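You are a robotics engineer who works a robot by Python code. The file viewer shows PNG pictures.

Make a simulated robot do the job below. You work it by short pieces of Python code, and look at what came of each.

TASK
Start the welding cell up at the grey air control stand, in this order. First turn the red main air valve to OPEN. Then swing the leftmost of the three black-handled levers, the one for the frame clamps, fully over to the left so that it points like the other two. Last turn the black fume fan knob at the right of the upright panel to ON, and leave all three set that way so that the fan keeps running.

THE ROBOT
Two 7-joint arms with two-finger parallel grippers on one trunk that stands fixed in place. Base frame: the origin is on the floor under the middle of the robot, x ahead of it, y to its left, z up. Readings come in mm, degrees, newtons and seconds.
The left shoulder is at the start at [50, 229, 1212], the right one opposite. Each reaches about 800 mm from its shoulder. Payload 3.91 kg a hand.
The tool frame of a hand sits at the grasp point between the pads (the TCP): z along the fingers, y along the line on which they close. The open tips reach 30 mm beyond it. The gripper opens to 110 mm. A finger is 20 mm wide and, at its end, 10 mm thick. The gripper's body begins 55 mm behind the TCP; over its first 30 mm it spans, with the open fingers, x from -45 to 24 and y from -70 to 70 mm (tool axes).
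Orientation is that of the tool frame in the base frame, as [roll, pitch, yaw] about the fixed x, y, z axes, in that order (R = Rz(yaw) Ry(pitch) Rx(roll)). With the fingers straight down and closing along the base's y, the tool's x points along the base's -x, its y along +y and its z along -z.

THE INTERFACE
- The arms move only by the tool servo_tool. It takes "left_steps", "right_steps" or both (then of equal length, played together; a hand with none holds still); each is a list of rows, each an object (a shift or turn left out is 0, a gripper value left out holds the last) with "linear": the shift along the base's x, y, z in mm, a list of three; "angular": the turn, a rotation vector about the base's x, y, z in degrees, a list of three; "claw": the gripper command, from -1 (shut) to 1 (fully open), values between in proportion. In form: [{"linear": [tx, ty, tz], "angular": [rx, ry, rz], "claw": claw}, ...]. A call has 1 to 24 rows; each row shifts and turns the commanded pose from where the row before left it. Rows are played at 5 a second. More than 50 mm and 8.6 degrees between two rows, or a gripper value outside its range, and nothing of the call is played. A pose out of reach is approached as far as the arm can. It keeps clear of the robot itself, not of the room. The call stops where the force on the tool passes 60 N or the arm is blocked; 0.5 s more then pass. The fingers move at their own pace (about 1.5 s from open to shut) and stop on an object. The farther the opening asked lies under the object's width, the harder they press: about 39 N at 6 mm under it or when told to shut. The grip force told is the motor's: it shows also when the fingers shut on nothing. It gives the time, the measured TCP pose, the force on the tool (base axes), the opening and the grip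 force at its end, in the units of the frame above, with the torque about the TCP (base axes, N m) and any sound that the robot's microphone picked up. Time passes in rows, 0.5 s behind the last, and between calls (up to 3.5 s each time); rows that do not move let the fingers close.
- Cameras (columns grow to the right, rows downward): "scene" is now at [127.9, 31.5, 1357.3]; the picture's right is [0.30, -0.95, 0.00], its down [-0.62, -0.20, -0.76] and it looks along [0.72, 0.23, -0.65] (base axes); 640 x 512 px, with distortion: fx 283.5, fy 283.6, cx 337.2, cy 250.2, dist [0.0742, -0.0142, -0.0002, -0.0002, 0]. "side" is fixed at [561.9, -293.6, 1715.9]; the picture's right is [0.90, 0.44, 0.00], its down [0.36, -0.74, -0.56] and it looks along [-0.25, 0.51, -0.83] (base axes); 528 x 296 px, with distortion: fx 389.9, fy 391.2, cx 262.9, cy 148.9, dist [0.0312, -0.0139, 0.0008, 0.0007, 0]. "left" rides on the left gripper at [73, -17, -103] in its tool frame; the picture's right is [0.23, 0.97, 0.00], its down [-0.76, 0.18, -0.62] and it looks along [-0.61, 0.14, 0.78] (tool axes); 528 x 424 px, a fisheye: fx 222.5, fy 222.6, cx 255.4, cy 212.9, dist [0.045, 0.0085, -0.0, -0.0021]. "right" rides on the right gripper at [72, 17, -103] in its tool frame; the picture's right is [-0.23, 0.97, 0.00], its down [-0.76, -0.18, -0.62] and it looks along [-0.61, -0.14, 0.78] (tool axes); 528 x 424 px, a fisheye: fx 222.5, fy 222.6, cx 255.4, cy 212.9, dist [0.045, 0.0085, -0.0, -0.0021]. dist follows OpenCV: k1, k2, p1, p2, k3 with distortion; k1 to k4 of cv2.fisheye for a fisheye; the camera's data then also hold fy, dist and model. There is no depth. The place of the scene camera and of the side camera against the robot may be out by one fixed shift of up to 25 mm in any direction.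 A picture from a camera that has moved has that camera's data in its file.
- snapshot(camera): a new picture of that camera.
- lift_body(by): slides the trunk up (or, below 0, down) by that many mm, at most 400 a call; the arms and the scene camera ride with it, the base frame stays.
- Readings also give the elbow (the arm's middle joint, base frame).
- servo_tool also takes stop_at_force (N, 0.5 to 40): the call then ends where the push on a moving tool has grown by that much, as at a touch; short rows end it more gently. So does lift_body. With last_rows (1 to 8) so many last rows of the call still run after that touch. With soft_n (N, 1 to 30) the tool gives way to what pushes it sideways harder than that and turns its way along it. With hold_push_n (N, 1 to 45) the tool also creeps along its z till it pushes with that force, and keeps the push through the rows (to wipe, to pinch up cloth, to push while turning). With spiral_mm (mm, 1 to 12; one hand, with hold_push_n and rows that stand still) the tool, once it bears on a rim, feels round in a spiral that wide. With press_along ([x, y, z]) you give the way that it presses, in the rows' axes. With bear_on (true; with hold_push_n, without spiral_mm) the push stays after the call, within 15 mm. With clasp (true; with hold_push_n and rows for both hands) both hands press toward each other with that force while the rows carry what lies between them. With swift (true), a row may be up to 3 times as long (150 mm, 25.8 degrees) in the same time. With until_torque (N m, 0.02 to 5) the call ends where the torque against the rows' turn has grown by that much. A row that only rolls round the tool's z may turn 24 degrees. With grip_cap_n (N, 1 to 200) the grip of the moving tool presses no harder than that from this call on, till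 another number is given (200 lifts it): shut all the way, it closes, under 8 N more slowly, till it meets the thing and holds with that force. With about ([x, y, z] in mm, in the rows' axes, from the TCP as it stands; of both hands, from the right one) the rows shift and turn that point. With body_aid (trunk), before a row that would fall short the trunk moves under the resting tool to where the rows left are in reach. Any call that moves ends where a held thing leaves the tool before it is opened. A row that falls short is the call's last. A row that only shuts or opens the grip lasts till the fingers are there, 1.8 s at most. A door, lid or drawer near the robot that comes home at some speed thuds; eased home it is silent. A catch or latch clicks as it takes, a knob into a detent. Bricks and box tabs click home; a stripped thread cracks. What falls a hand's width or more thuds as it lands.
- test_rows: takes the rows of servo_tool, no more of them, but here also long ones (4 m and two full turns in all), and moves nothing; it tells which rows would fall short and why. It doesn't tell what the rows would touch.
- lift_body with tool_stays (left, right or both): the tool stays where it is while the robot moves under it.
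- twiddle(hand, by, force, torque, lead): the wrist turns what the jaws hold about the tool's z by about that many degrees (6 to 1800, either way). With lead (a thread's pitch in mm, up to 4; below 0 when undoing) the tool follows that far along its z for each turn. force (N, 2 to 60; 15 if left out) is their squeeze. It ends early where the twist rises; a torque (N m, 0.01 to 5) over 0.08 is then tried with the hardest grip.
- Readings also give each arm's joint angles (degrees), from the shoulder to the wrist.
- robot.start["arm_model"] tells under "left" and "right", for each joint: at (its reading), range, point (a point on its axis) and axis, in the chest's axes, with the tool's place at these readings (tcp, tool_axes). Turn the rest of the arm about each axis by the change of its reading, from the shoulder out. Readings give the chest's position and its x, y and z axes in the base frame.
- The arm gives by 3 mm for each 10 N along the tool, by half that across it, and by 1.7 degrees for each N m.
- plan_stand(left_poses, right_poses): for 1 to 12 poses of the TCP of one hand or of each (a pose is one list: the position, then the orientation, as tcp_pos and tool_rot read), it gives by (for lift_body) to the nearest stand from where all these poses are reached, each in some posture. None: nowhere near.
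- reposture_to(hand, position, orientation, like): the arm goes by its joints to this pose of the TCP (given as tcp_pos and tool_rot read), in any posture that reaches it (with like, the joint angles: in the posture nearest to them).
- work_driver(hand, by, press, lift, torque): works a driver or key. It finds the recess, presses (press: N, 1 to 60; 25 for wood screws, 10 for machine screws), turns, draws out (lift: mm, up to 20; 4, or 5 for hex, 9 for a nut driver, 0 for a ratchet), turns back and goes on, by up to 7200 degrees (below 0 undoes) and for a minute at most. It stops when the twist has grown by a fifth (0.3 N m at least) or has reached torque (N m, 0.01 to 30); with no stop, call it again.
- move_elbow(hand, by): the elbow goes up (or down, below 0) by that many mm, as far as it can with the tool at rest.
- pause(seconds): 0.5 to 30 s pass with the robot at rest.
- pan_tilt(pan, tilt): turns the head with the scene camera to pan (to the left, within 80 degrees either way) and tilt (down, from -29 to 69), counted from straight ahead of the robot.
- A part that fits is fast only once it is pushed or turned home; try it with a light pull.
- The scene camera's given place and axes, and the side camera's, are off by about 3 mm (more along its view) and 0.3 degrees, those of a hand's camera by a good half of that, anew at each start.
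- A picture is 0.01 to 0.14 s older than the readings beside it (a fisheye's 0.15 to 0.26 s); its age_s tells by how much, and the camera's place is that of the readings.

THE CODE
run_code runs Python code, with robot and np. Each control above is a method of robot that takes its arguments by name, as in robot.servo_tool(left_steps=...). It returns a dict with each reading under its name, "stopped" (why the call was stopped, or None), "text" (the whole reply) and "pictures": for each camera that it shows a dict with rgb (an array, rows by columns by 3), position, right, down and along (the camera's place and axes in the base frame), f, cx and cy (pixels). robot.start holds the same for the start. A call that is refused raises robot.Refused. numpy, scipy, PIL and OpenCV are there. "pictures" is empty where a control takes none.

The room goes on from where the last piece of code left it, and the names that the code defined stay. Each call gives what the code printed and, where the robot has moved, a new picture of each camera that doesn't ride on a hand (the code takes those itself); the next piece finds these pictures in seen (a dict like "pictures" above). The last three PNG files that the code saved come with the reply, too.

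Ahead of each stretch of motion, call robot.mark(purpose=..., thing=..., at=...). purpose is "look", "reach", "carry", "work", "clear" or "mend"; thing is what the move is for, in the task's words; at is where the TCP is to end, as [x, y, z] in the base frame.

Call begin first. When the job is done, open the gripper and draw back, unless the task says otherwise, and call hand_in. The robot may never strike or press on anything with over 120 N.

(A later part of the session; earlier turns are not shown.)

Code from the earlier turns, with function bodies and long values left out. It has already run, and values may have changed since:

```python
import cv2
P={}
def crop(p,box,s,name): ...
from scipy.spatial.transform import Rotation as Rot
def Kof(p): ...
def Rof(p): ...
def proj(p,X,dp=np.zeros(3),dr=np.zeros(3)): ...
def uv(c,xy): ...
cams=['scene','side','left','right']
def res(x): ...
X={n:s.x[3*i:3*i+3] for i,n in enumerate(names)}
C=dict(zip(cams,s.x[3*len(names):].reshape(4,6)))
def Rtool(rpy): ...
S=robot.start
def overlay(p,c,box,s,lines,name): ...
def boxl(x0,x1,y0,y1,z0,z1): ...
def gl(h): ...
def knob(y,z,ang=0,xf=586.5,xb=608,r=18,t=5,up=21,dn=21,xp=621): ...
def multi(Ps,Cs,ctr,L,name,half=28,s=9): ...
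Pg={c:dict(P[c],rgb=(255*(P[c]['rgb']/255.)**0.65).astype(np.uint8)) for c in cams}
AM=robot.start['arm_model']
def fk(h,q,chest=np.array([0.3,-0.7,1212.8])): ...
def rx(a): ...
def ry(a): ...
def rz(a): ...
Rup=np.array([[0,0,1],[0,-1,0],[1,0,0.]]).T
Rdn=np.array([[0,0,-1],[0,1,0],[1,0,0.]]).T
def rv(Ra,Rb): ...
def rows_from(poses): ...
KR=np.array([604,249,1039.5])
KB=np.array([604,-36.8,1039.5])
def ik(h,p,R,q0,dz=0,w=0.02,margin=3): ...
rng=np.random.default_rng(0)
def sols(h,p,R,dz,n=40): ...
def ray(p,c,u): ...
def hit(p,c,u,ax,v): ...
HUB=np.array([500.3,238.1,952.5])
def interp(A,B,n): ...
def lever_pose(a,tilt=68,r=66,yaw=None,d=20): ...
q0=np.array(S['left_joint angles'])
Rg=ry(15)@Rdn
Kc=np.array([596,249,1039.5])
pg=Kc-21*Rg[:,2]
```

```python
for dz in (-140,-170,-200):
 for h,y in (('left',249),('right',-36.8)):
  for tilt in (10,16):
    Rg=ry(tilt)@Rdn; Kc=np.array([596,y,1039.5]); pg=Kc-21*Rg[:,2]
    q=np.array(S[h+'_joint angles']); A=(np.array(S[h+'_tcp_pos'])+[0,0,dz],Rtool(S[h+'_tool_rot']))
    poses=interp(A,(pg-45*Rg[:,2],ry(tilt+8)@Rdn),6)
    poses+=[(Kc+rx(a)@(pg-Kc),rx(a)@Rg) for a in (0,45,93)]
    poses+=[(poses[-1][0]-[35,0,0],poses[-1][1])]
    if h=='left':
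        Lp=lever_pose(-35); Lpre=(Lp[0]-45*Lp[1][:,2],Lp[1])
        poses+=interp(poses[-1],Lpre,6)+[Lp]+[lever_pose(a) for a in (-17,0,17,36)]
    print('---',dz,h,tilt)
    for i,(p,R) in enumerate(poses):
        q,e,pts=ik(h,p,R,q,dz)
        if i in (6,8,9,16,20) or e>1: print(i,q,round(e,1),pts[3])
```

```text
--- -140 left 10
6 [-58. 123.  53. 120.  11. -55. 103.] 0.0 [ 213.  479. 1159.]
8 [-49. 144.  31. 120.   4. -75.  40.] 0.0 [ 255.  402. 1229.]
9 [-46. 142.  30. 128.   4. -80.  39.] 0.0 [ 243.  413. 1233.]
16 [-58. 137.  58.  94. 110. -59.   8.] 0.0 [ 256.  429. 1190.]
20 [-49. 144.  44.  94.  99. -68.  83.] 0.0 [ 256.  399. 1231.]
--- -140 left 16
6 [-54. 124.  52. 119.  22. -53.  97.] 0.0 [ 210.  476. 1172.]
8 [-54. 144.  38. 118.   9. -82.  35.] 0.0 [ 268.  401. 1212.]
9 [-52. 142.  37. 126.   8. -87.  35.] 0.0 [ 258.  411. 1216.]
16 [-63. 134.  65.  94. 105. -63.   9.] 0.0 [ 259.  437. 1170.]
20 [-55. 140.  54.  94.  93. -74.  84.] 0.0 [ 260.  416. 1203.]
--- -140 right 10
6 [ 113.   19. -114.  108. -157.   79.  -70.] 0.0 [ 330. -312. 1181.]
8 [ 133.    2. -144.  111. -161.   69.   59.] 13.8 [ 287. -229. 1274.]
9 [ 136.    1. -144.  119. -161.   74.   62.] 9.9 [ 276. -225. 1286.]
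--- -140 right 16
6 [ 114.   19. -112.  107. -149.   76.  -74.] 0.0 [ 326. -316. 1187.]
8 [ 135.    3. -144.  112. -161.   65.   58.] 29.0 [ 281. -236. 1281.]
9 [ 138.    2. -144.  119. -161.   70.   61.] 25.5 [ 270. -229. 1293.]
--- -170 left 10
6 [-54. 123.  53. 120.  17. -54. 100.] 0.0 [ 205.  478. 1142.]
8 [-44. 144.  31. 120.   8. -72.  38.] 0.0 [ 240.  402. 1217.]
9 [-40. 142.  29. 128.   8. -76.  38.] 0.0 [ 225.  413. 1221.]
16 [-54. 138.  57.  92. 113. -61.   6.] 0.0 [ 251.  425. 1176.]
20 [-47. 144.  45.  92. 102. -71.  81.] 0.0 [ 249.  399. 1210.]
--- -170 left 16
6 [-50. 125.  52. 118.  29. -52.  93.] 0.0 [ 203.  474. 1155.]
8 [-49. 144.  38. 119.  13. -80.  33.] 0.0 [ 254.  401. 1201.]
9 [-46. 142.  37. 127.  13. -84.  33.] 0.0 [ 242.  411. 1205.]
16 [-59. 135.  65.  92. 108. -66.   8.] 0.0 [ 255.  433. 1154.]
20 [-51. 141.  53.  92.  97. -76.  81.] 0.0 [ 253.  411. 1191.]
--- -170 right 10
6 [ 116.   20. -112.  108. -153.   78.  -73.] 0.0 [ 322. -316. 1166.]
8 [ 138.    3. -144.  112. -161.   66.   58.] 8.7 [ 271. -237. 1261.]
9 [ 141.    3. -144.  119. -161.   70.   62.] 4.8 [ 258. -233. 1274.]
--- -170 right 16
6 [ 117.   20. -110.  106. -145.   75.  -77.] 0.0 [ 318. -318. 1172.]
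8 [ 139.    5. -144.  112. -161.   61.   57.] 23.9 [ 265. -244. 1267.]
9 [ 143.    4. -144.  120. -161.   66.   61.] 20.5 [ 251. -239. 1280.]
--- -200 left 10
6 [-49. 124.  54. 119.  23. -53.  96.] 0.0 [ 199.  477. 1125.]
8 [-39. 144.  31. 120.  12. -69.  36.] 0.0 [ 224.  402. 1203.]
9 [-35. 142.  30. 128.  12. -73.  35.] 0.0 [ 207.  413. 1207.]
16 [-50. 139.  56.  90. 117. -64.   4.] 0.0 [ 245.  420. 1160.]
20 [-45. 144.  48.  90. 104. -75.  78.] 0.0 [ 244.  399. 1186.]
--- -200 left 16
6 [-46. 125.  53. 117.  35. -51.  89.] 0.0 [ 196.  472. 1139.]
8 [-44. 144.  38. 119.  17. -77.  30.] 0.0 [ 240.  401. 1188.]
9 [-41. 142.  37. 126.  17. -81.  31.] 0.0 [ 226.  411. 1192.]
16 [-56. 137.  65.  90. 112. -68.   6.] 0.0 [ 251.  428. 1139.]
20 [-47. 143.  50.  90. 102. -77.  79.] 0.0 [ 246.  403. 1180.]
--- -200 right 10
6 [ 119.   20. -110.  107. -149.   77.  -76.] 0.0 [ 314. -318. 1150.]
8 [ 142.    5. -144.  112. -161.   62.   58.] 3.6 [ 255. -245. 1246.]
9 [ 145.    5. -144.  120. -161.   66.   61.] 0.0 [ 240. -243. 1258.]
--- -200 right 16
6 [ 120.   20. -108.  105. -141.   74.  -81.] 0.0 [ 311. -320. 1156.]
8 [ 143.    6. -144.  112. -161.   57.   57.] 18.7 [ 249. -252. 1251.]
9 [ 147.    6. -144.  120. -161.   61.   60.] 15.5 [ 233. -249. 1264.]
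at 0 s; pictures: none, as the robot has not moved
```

```python
np.set_printoptions(precision=1,suppress=True,linewidth=200)
TILT=12
Rg=ry(TILT)@Rdn; Kc=np.array([596,249,1039.5]); pg=Kc-22*Rg[:,2]
robot.mark(purpose='reach',thing='red main air valve',at=pg.tolist())
r=robot.lift_body(by=-190); print(r['text'])
def cur(r,h): return (np.array(r[h+'_tcp_pos']),Rtool(r[h+'_tool_rot']))
last=r
A=cur(r,'left')
poses=[A]+interp(A,(pg-45*Rg[:,2],ry(TILT+8)@Rdn),4)+[(Kc+rx(a)@(pg-Kc),rx(a)@Rg) for a in (0,30,60,95)]
poses+=[(poses[-1][0]-[35,0,0],poses[-1][1])]
Lp=lever_pose(-35,52); Lpre=(Lp[0]-45*Lp[1][:,2],Lp[1])
poses+=interp(poses[-1],Lpre,5)+[Lp]+[lever_pose(a,52) for a in (-17,0,17,38)]
print(robot.test_rows(left_steps=rows_from(poses))['text'])
A=cur(r,'right')
for t in (4,7,10):
    Rb=ry(t)@Rdn; Kb=np.array([596,-36.8,1039.5]); pb=Kb-22*Rb[:,2]
    poses=[A]+interp(A,(pb-45*Rb[:,2],ry(t+8)@Rdn),6)+[(Kb+rx(a)@(pb-Kb),rx(a)@Rb) for a in (0,15,30,45,60,75,85,95)]
    poses+=[(poses[-1][0]-[35,0,0],poses[-1][1])]
    print(t,robot.test_rows(right_steps=rows_from(poses))['text'])
```

```text
clock: 2.8
left_tcp_pos: [443.7, 309.0, 1022.4]
left_tool_rot: [179.9, 0.1, -179.9]
left_wrist_force: [0.6, 0.1, 0.4]
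left_torque: [0.0, 0.02, -0.03]
left_gripper_width: 109.8
left_gripper_force: 0.1
left_joint angles: [-34.9, 130.3, 48.2, 94.3, 122.4, -92.5, 32.6]
left_elbow: [179.7, 456.3, 1188.6]
right_tcp_pos: [472.8, -85.6, 1046.9]
right_tool_rot: [179.9, 0.1, -180.0]
right_wrist_force: [0.0, -0.4, 0.2]
right_torque: [-0.01, -0.01, -0.01]
right_gripper_width: 110.3
right_gripper_force: 0.0
right_joint angles: [119.5, 22.0, -94.0, 79.3, -64.2, 101.9, -120.9]
right_elbow: [307.0, -329.5, 1167.3]
trunk travel left (down, up): [-242.0, 261.0]
chest position: [0.1, 0.1, 1022.0]
chest axes: [[1.0, 0.0, -0.0001], [0.0, 1.0, 0.0], [0.0001, 0.0, 1.0]]
head pan, tilt: [17.7, 40.8]
every row is in reach
4 every row is in reach
7 every row is in reach
10 every row is in reach
at 3 s; pictures: scene, side
```

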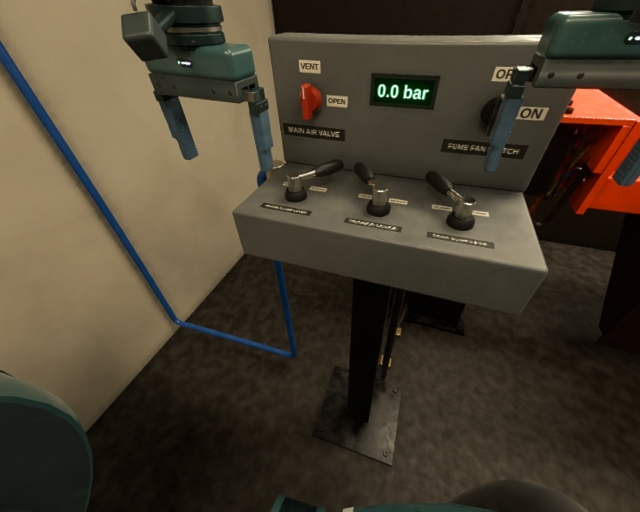

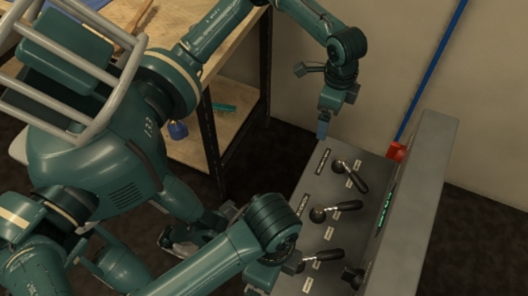

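```python
def snap(cs=cams): return {c:robot.snapshot(camera=c)['pictures'][c] for c in cs}
def gam(p,g=0.7): return dict(p,rgb=(255*(p['rgb']/255.)**g).astype(np.uint8))
def lever(hub,a):
    th=np.linspace(0,2*np.pi,25)
    L=[(np.c_[hub[0]+11*np.cos(th),hub[1]+11*np.sin(th),np.full(25,959.3)],'cyan')]
    L.append((np.array([[0,0,0],[97,0,0]])@rz(a).T+hub,'yellow'))
    L.append((np.array([[42,-9,0],[97,-9,0],[97,9,0],[42,9,0],[42,-9,0]])@rz(a).T+hub,'lime'))
    return L
def model(ar=0,al=-35,ab=0):
    return knob(249,1039.5,ar,587,610,up=22,dn=22)+knob(-36.8,1039.5,ab,587,610,up=22,dn=22)+lever(HUB,al)+lever(np.array([500.2,98.4,952.5]),34.4)+lever(np.array([500.3,-21.5,952.5]),34.4)
P2=snap()
overlay(gam(P2['left']),C['left'],(0,100,300,300),4,model(),'a.png')
overlay(gam(P2['right']),C['right'],(228,80,528,300),4,model(),'b.png')
overlay(gam(P2['scene']),C['scene'],(260,50,560,250),4,model(),'c.png')
```

```text
at 3 s; pictures: a.png, b.png, c.png
```

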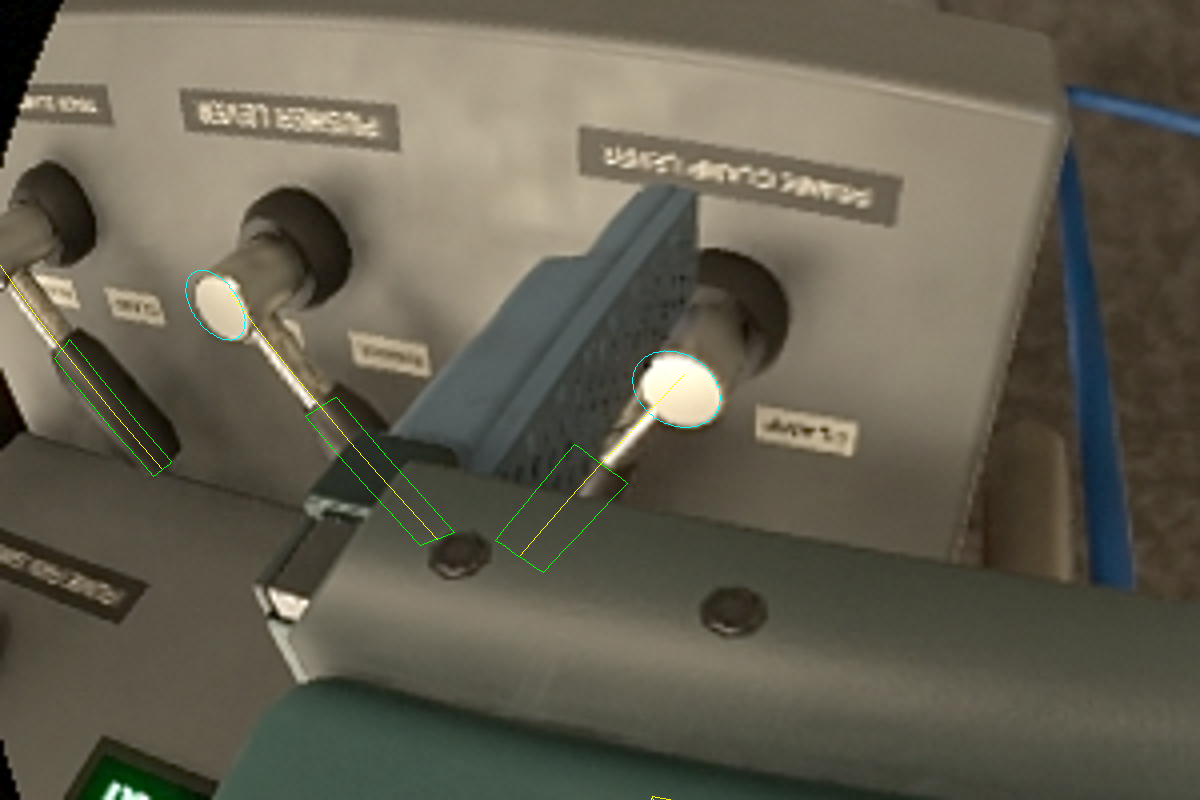

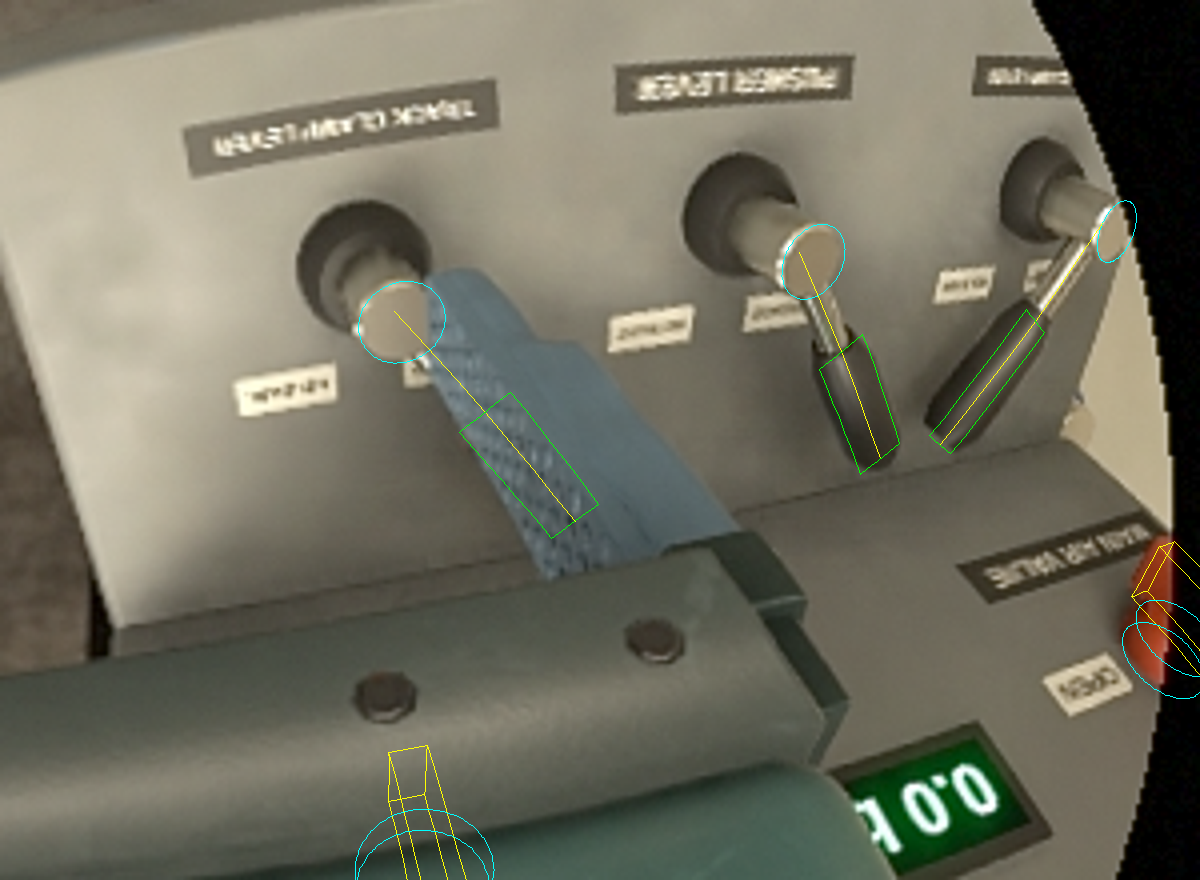

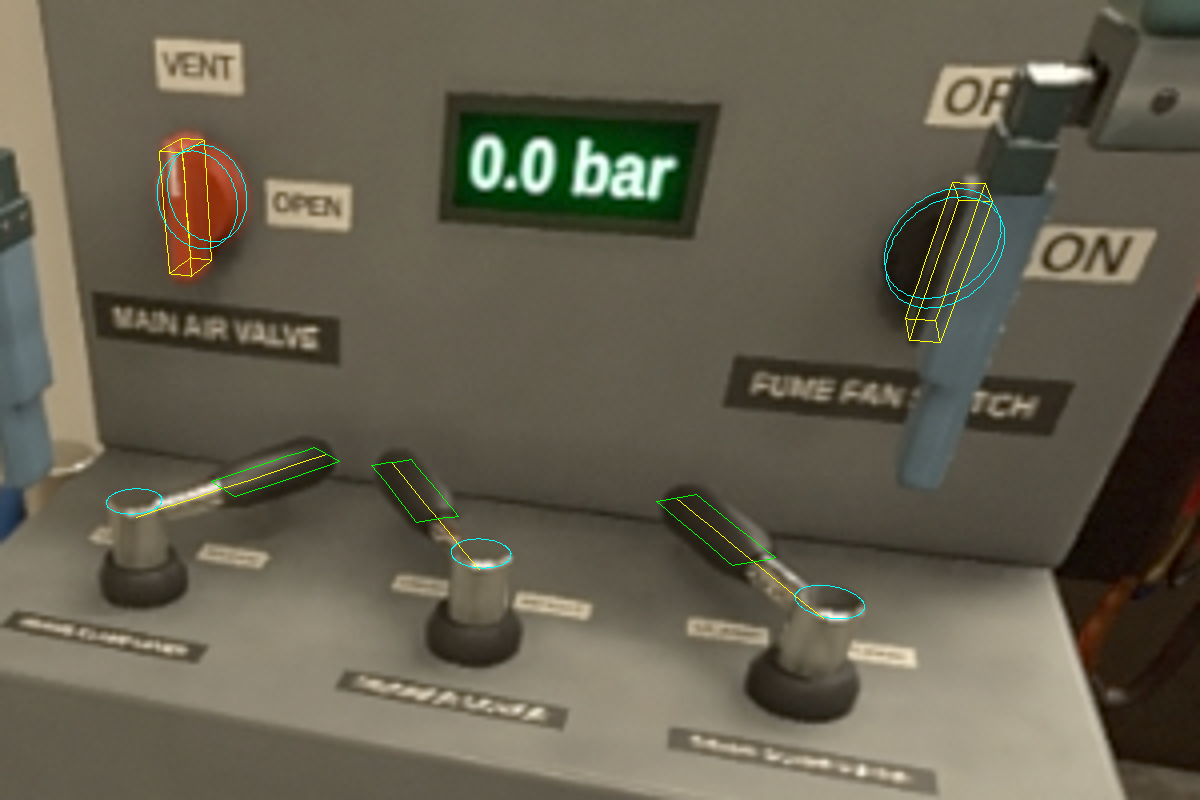

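```python
HUB=np.array([500.3,238.4,951.3])
def claw(w): return float(np.clip(w/55-1,-1,1))
def ease(n):
    v=np.minimum(np.minimum(np.arange(1,n+1),np.arange(n,0,-1))/2.2,1); return np.cumsum(v)/v.sum()
def path(A,B,n,ctrl=None):
    v=rv(A[1],B[1]); out=[A]
    for u in ease(n):
        pts=[A[0]]+[np.array(c,float) for c in (ctrl or [])]+[B[0]]
        while len(pts)>1: pts=[a+(b-a)*u for a,b in zip(pts[:-1],pts[1:])]
        out.append((pts[0],Rot.from_rotvec(v*u,degrees=True).as_matrix()@A[1]))
    return out
def show(r,h):
    print('stopped:',r['stopped'])
    print('\n'.join(l for l in r['text'].split('\n') if not l.startswith(('right_' if h=='left' else 'left_','chest axes','head','trunk'))))
rows=rows_from(path(cur(last,'left'),(pg-32*Rg[:,2],Rg),14,[[490,265,1055]]))
for i,x in enumerate(rows): x['claw']=claw(34)
last=r=robot.servo_tool(left_steps=rows); show(r,'left')
P3=snap(['left','scene','side'])
def fingers(r,h):
    t,R=cur(r,h); w=r[h+'_gripper_width']/2
    return [(np.array(l)@R.T+t,'red') for l in boxl(-10,10,w,w+10,0,30)+boxl(-10,10,-w-10,-w,0,30)]
overlay(gam(P3['left']),np.zeros(6),(110,90,370,290),5,model()+fingers(r,'left'),'a.png')
overlay(gam(P3['scene']),C['scene'],(160,20,460,240),4,model()+fingers(r,'left'),'b.png')
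```

```text
stopped: None
clock: 6.1
left_tcp_pos: [543.3, 249.8, 1050.6]
left_tool_rot: [-179.9, 77.8, 180.0]
left_wrist_force: [1.3, -0.6, -0.2]
left_torque: [-0.01, 0.01, -0.01]
left_gripper_width: 34.4
left_gripper_force: 0.1
left_joint angles: [-40.7, 122.1, 47.1, 125.3, 27.0, -54.1, 96.3]
left_elbow: [175.2, 483.6, 1148.2]
left joints allow a turn about the tool's z of: [300.0, -90.0]
chest position: [0.0, 0.0, 1021.6]
at 6 s; pictures: scene, side, a.png, b.png
```

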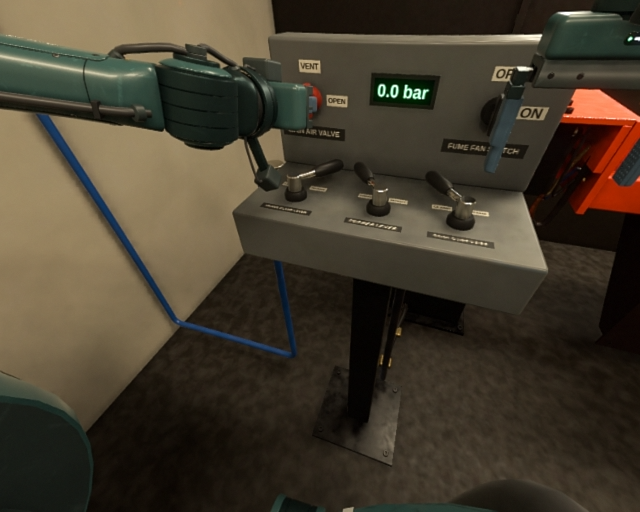

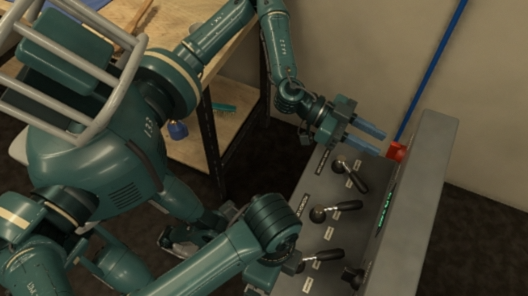

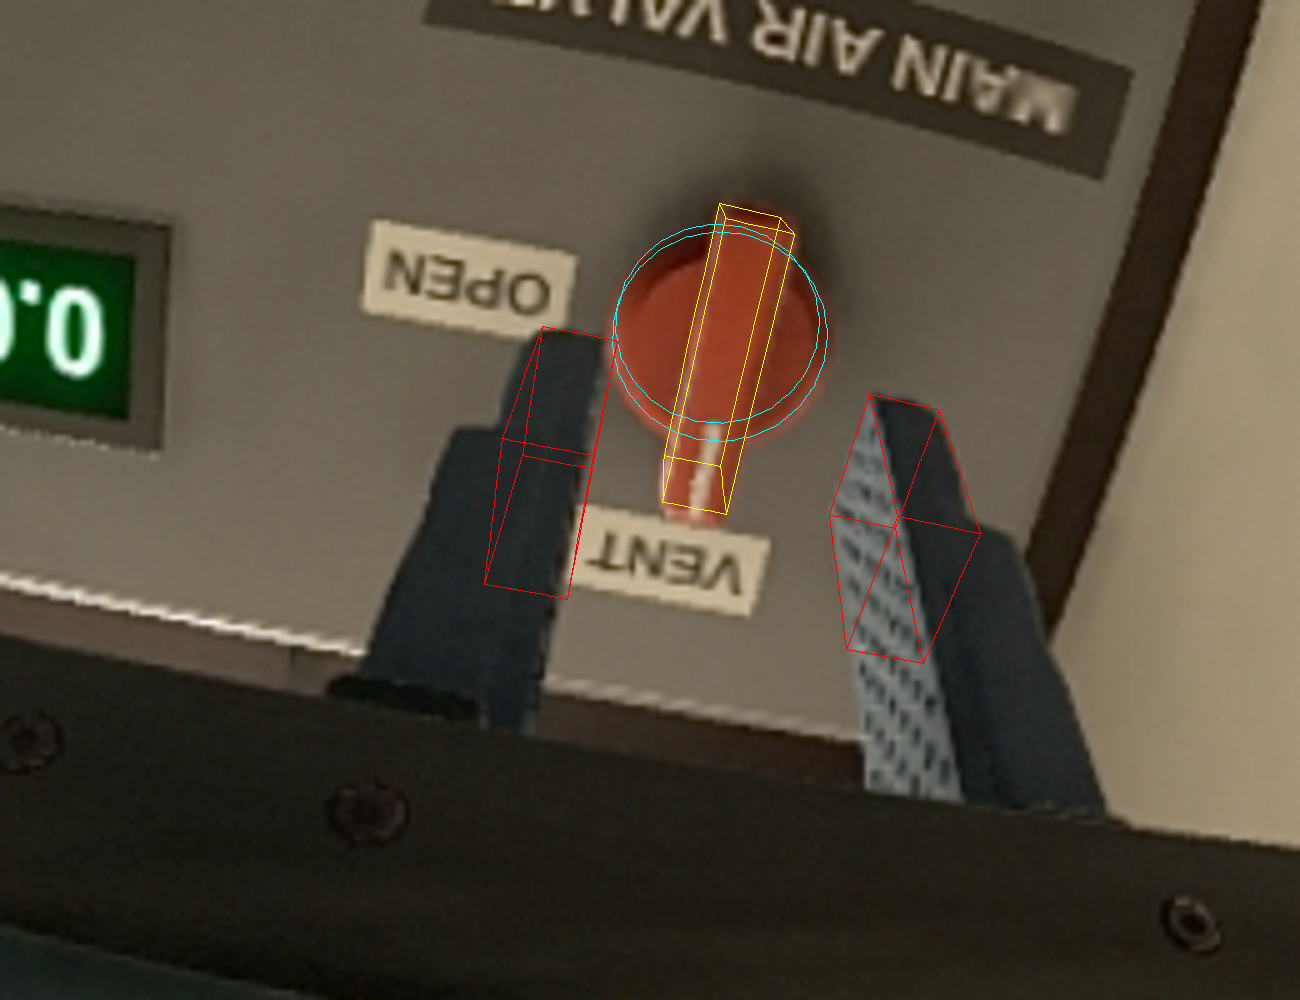

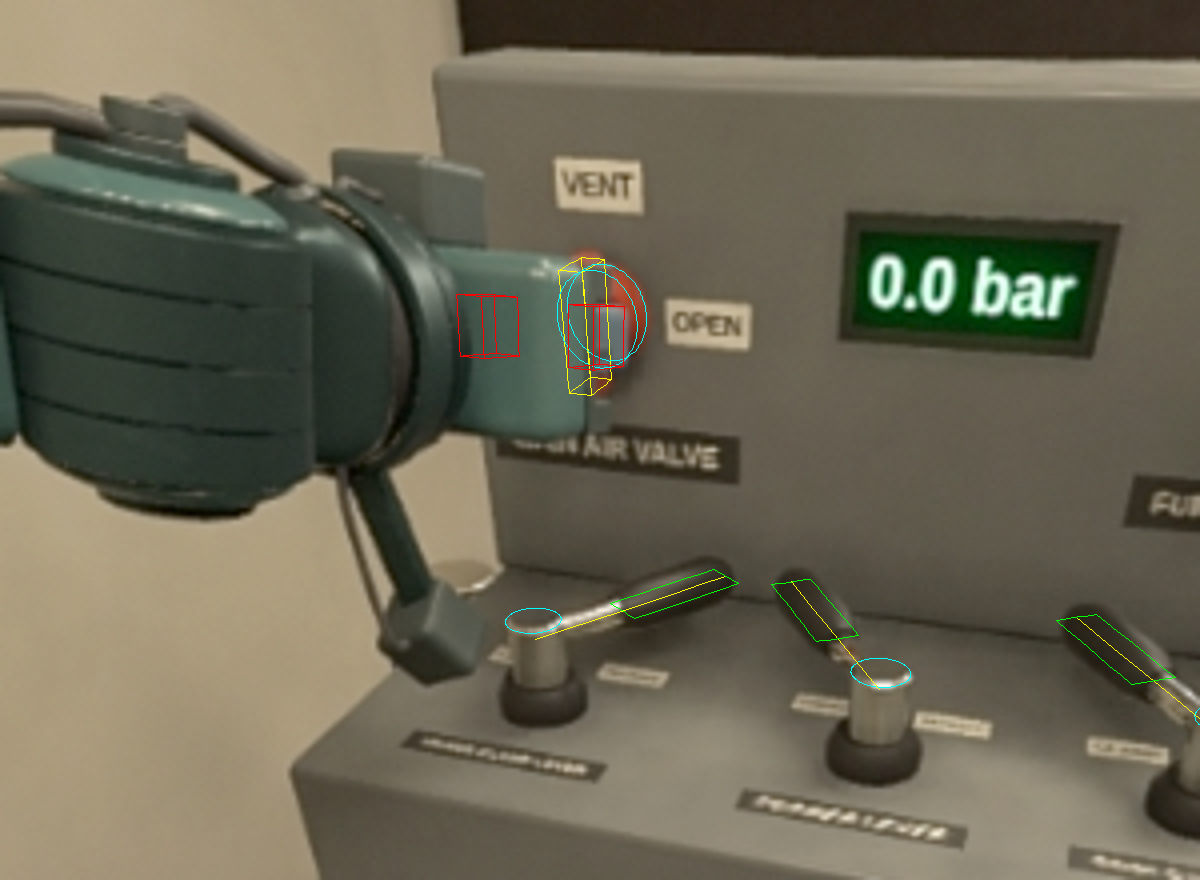

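```python
Kc=np.array([596,249.2,1040.0]); pg=Kc-22*Rg[:,2]
rows=rows_from(path(cur(last,'left'),(pg,Rg),5))
last=r=robot.servo_tool(left_steps=rows,stop_at_force=8); show(r,'left')
if not r['stopped']:
    last=r=robot.servo_tool(left_steps=[{'claw':-1}],grip_cap_n=25); show(r,'left')
P3=snap(['left'])
overlay(gam(P3['left']),np.zeros(6),(110,90,370,290),4,model()+fingers(r,'left'),'a.png')
```

```text
stopped: None
clock: 7.8
left_tcp_pos: [573.3, 246.4, 1044.8]
left_tool_rot: [179.6, 78.0, 179.3]
left_wrist_force: [-2.0, 0.7, -0.9]
left_torque: [0.0, 0.02, 0.04]
left_gripper_width: 34.4
left_gripper_force: 0.5
left_joint angles: [-44.8, 126.1, 47.8, 119.1, 24.6, -51.4, 98.7]
left_elbow: [198.5, 473.5, 1149.8]
left joints allow a turn about the tool's z of: [300.0, -80.0]
chest position: [-0.1, 0.1, 1021.6]
stopped: None
clock: 9.6
left_tcp_pos: [574.5, 249.6, 1045.6]
left_tool_rot: [180.0, 78.4, -179.8]
left_wrist_force: [-4.5, 4.0, 1.2]
left_mean force: [-3.71, 2.37, 0.62]
left_torque: [0.02, 0.07, -0.07]
left_gripper_width: 10.9
left_gripper_force: 23.0
left_joint angles: [-44.9, 126.0, 47.8, 119.0, 24.4, -51.6, 98.8]
left_elbow: [194.6, 473.2, 1149.3]
left joints allow a turn about the tool's z of: [300.0, -80.0]
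chest position: [-0.4, 0.4, 1021.6]
at 10 s; pictures: scene, side, a.png
```

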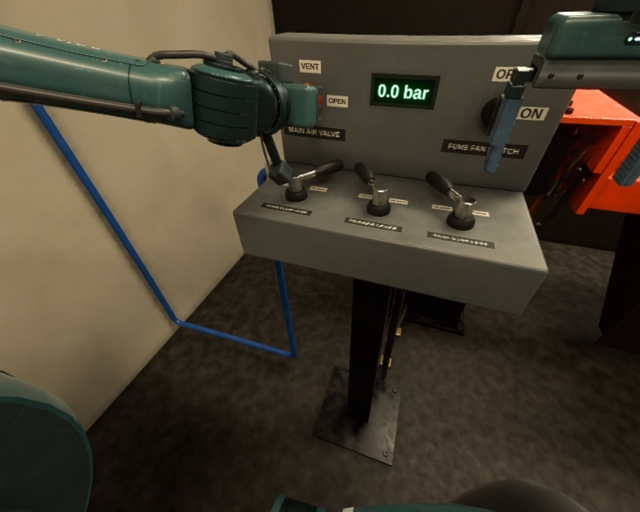

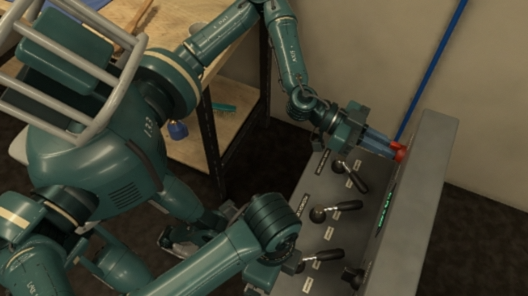

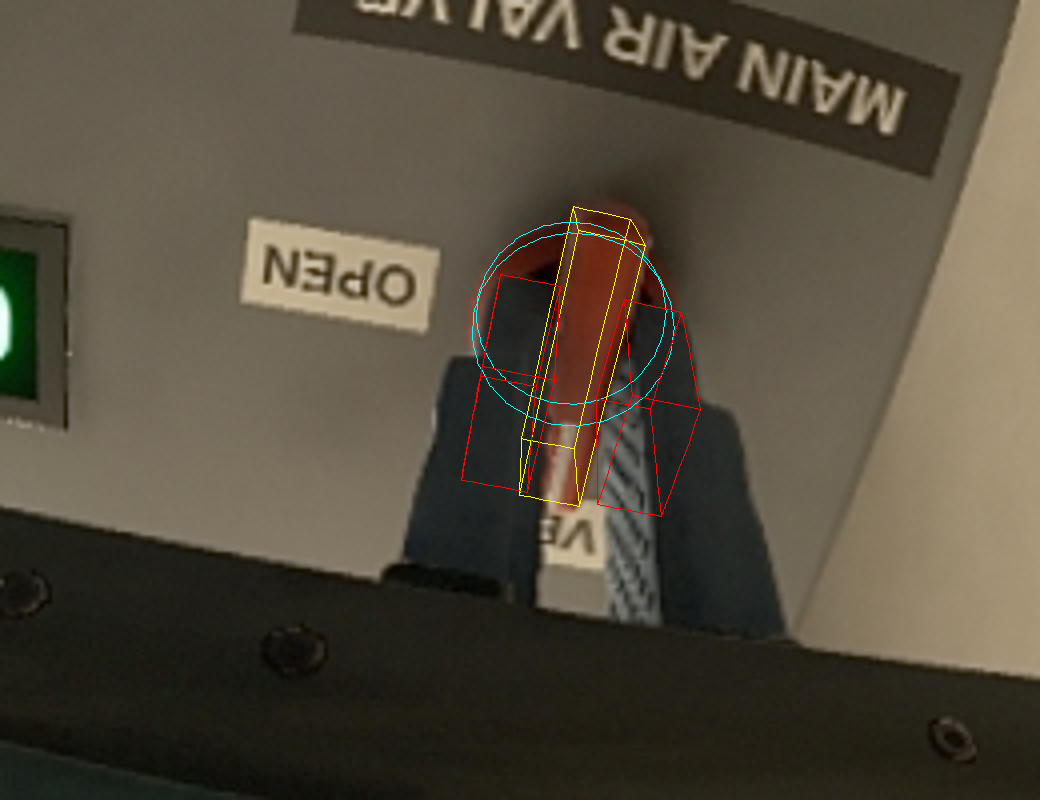

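```python
t,R=cur(last,'left'); ax=np.array([596,249.6,1040.3])
robot.mark(purpose='work',thing='red main air valve',at=(ax+rx(90)@(t-ax)).tolist())
angs=[3,5]+[6]*12+[5,4,2]
last=r=robot.servo_tool(left_steps=[{'angular':[a,0,0]} for a in angs],about=(ax-t).tolist(),until_torque=1.0); show(r,'left')
print('turned',rv(R,cur(r,'left')[1]))
P3=snap(['left','scene'])
overlay(gam(P3['left']),np.zeros(6),(110,70,400,290),4,model(90)+fingers(r,'left'),'a.png')
overlay(gam(P3['scene']),C['scene'],(200,20,460,220),4,[],'b.png')
```

```text
stopped: None
clock: 13.3
left_tcp_pos: [573.6, 245.3, 1039.7]
left_tool_rot: [89.9, 0.0, 102.0]
left_wrist_force: [-0.6, 3.2, 2.5]
left_torque: [-0.41, 0.18, 0.04]
left_gripper_width: 10.8
left_gripper_force: 22.8
left_joint angles: [-46.5, 138.5, 40.6, 120.1, 12.0, -73.6, 29.9]
left_elbow: [236.2, 423.0, 1179.1]
left joints allow a turn about the tool's z of: [210.0, -160.0]
chest position: [-0.1, 0.2, 1021.8]
heard: click
turned [90.   0.4  0.2]
at 13 s; pictures: scene, side, a.png, b.png
```

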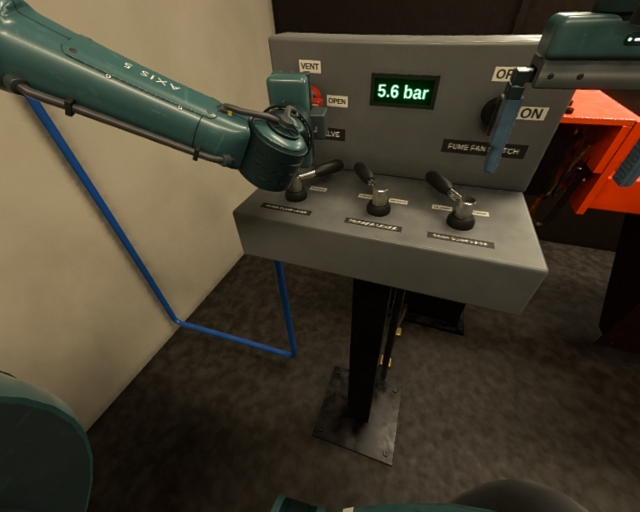

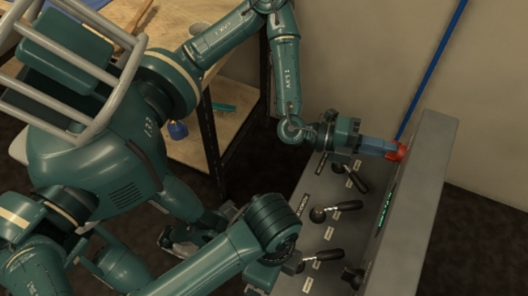

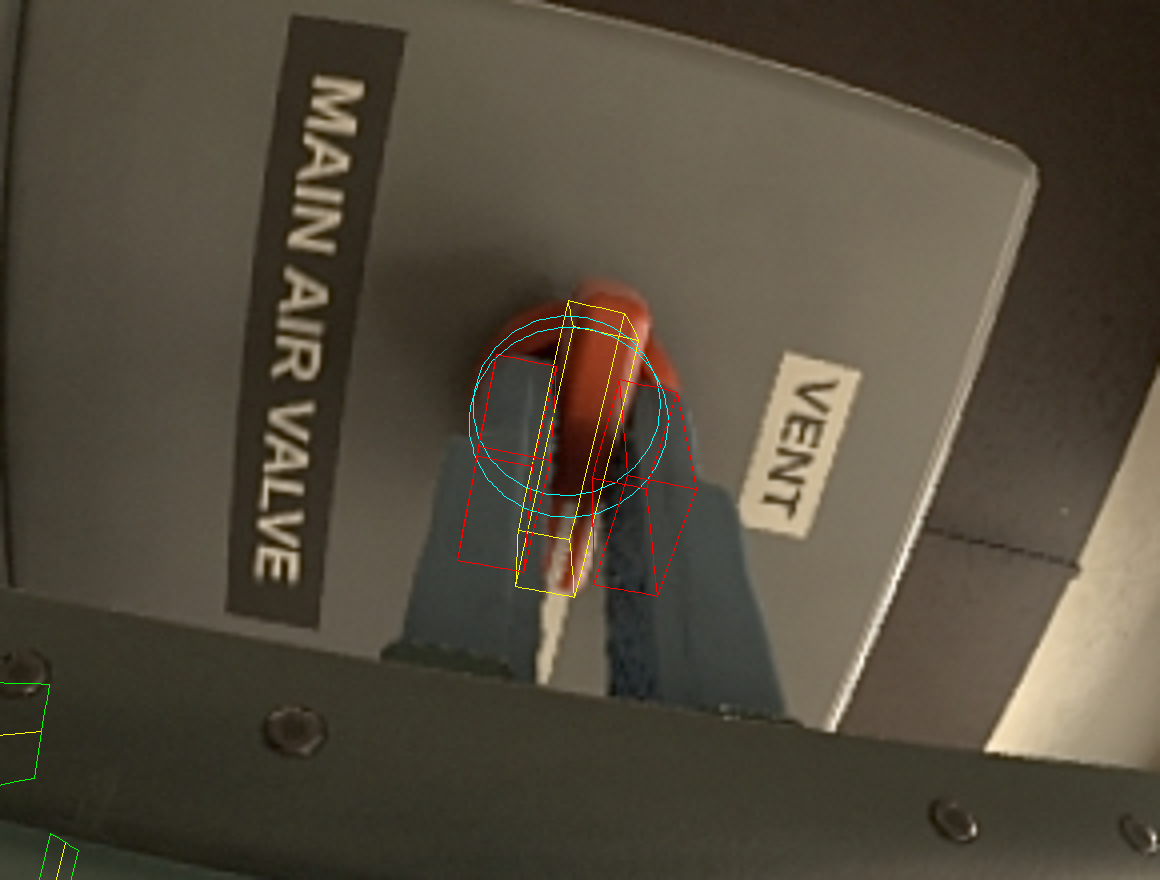

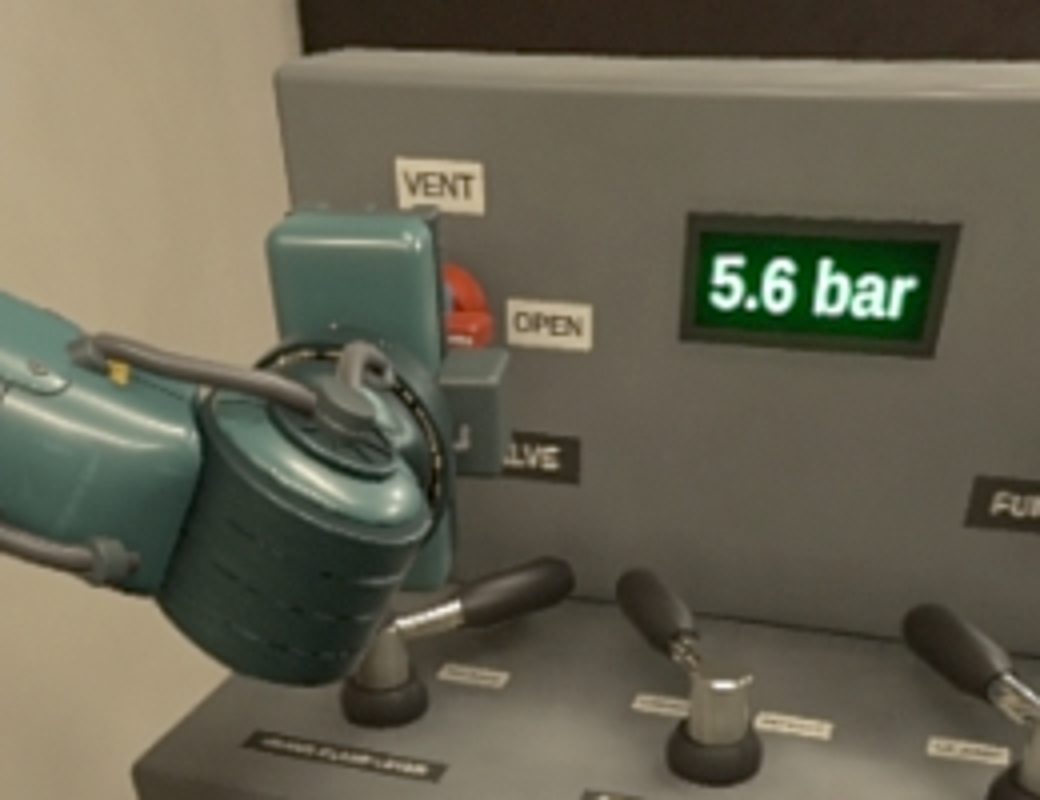

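```python
def grid(x0,x1,y0,y1,z0,z1,s=5):
    g=np.meshgrid(*[np.linspace(a,b,max(2,int(abs(b-a)/s)+1)) for a,b in ((x0,x1),(y0,y1),(z0,z1))]); return np.stack(g,-1).reshape(-1,3)
def handpts(h,w):
    sg=-1 if h=='left' else 1
    Rc=np.array([[-sg*.23,.97,0],[-.76,-sg*.18,-.62],[-.61,-sg*.14,.78]])
    return {'fing':np.vstack([grid(-10,10,w/2,w/2+10,0,30),grid(-10,10,-w/2-10,-w/2,0,30),grid(-10,10,w/2,w/2+15,-55,0),grid(-10,10,-w/2-15,-w/2,-55,0)]),
     'body':np.vstack([grid(-24,24,-60,60,-105,-55),grid(-47,-20,-20,20,-105,-60),grid(-36,36,-36,36,-150,-105),grid(-50,50,-50,50,-235,-150,8)]),
     'cam':grid(-13,13,-13,13,-30,2)@Rc+[73,sg*17,-103]}
def dseg(p,a,b):
    a=np.array(a,float);b=np.array(b,float); u=np.clip((p-a)@(b-a)/((b-a)@(b-a)),0,1); return np.linalg.norm(p-a-u[:,None]*(b-a),axis=1)
def dbox(p,lo,hi): return np.linalg.norm(np.maximum(np.maximum(np.array(lo)-p,p-np.array(hi)),0),axis=1)
def clear(h,poses,w,al=-35):
    H=handpts(h,w); out={}
    for k,pts in H.items():
        p=np.vstack([pts@R.T+t for t,R in poses]); d={}
        for n,hb,a in (('l1',HUB,al),('l2',np.array([500.2,98.4,951.3]),35),('l3',np.array([500.3,-21.5,951.3]),35)):
            d[n]=dseg(p,hb,hb+rz(a)@[92,0,0]).min()-11
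        d['desk']=dbox(p,(430,-122,850),(625,316,919)).min(); d['panel']=dbox(p,(620,-122,850),(690,316,1118)).min()
        d['red']=dbox(p,(586,226,1017),(620,273,1063)).min(); d['blk']=dbox(p,(586,-60,1017),(620,-13,1063)).min()
        print(k,{n:round(float(v)) for n,v in d.items()})
A=cur(last,'left'); B=(A[0]-32*A[1][:,2]+[0,0,1],A[1])
LT=52; Lp=lever_pose(-35,LT,68); Lpre=(Lp[0]-35*Lp[1][:,2],Lp[1])
p1=path(A,B,3); p2=path(B,Lpre,18,[[520,228,1030]])
clear('left',p1,38); clear('left',p2,38); clear('left',[Lp],38); clear('left',[lever_pose(a,LT,68) for a in range(-35,40,5)],20)
print(max(np.linalg.norm(x['angular']) for x in rows_from(p2)))
print(robot.test_rows(left_steps=rows_from(p1)+rows_from(p2))['text'])
```

```text
fing {'l1': 43, 'l2': 88, 'l3': 196, 'desk': 87, 'panel': 15, 'red': 0, 'blk': 245}
body {'l1': 17, 'l2': 72, 'l3': 166, 'desk': 61, 'panel': 95, 'red': 63, 'blk': 209}
cam {'l1': 76, 'l2': 175, 'l3': 273, 'desk': 84, 'panel': 154, 'red': 124, 'blk': 321}
fing {'l1': 11, 'l2': 43, 'l3': 146, 'desk': 46, 'panel': 46, 'red': 12, 'blk': 204}
body {'l1': 21, 'l2': 84, 'l3': 173, 'desk': 61, 'panel': 70, 'red': 36, 'blk': 212}
cam {'l1': 93, 'l2': 185, 'l3': 279, 'desk': 88, 'panel': 185, 'red': 153, 'blk': 321}
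fing {'l1': 8, 'l2': 17, 'l3': 128, 'desk': 18, 'panel': 36, 'red': 36, 'blk': 196}
body {'l1': 33, 'l2': 81, 'l3': 161, 'desk': 77, 'panel': 52, 'red': 18, 'blk': 199}
cam {'l1': 67, 'l2': 158, 'l3': 254, 'desk': 70, 'panel': 172, 'red': 138, 'blk': 302}
fing {'l1': -10, 'l2': 20, 'l3': 134, 'desk': 18, 'panel': 35, 'red': 40, 'blk': 202}
body {'l1': 33, 'l2': 59, 'l3': 154, 'desk': 77, 'panel': 52, 'red': 18, 'blk': 193}
cam {'l1': 67, 'l2': 81, 'l3': 172, 'desk': 70, 'panel': 152, 'red': 125, 'blk': 221}
5.391494606821886
every row is in reach
at 13 s; pictures: scene, side
```

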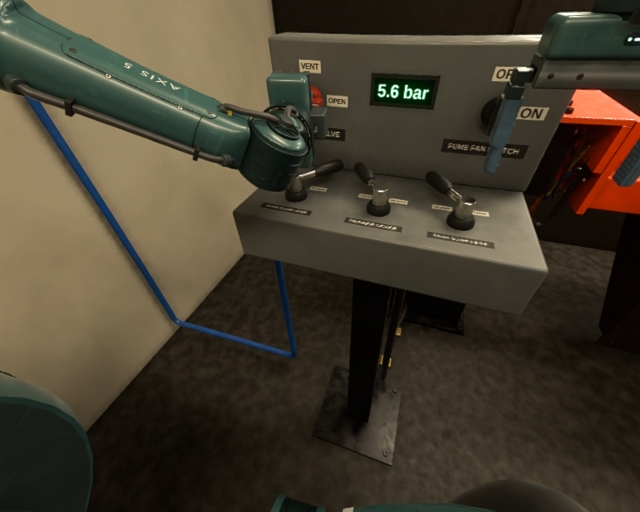

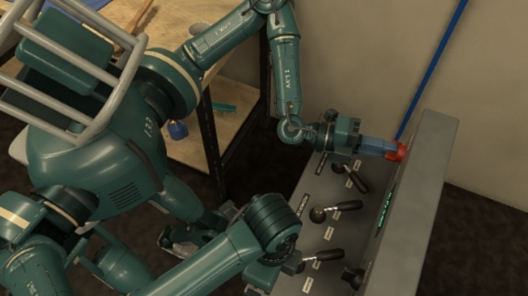

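```python
LT=48; Lp=lever_pose(-35,LT,68); Lpre=(Lp[0]-35*Lp[1][:,2],Lp[1])
robot.mark(purpose='clear',thing='red main air valve',at=B[0].tolist())
last=r=robot.servo_tool(left_steps=[{'claw':claw(40)}]+rows_from(p1)); show(r,'left')
if not r['stopped']:
    robot.mark(purpose='reach',thing='frame clamp lever (leftmost)',at=Lp[0].tolist())
    last=r=robot.servo_tool(left_steps=rows_from(path(cur(last,'left'),Lpre,14,[[520,228,1030]]))); show(r,'left')
P3=snap(['left','scene','right'])
overlay(gam(P3['left']),np.zeros(6),(110,70,400,290),4,model(90)+fingers(r,'left'),'a.png')
overlay(gam(P3['scene']),C['scene'],(200,20,460,220),4,fingers(r,'left'),'b.png')
overlay(gam(P3['right']),C['right'],(328,80,528,300),4,fingers(r,'left'),'c.png')
```

```text
stopped: None
clock: 14.9
left_tcp_pos: [542.1, 237.7, 1040.0]
left_tool_rot: [89.7, -0.9, 101.9]
left_wrist_force: [-0.9, 0.5, 0.6]
left_torque: [0.0, -0.03, 0.02]
left_gripper_width: 39.7
left_gripper_force: 0.1
left_joint angles: [-44.2, 137.5, 40.2, 127.0, 12.5, -78.6, 29.4]
left_elbow: [225.1, 427.5, 1180.5]
left joints allow a turn about the tool's z of: [210.0, -160.0]
chest position: [0.1, 0.1, 1021.8]
stopped: None
clock: 18.3
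left_tcp_pos: [526.2, 219.9, 992.6]
left_tool_rot: [-179.8, 42.0, 144.9]
left_wrist_force: [0.9, -0.2, 0.6]
left_torque: [0.05, -0.02, -0.01]
left_gripper_width: 39.7
left_gripper_force: 0.0
left_joint angles: [-49.5, 121.5, 59.8, 107.1, 103.7, -47.9, 10.5]
left_elbow: [192.0, 484.0, 1131.7]
left joints allow a turn about the tool's z of: [180.0, -200.0]
chest position: [0.1, 0.1, 1021.8]
at 18 s; pictures: scene, side, a.png, b.png, c.png
```

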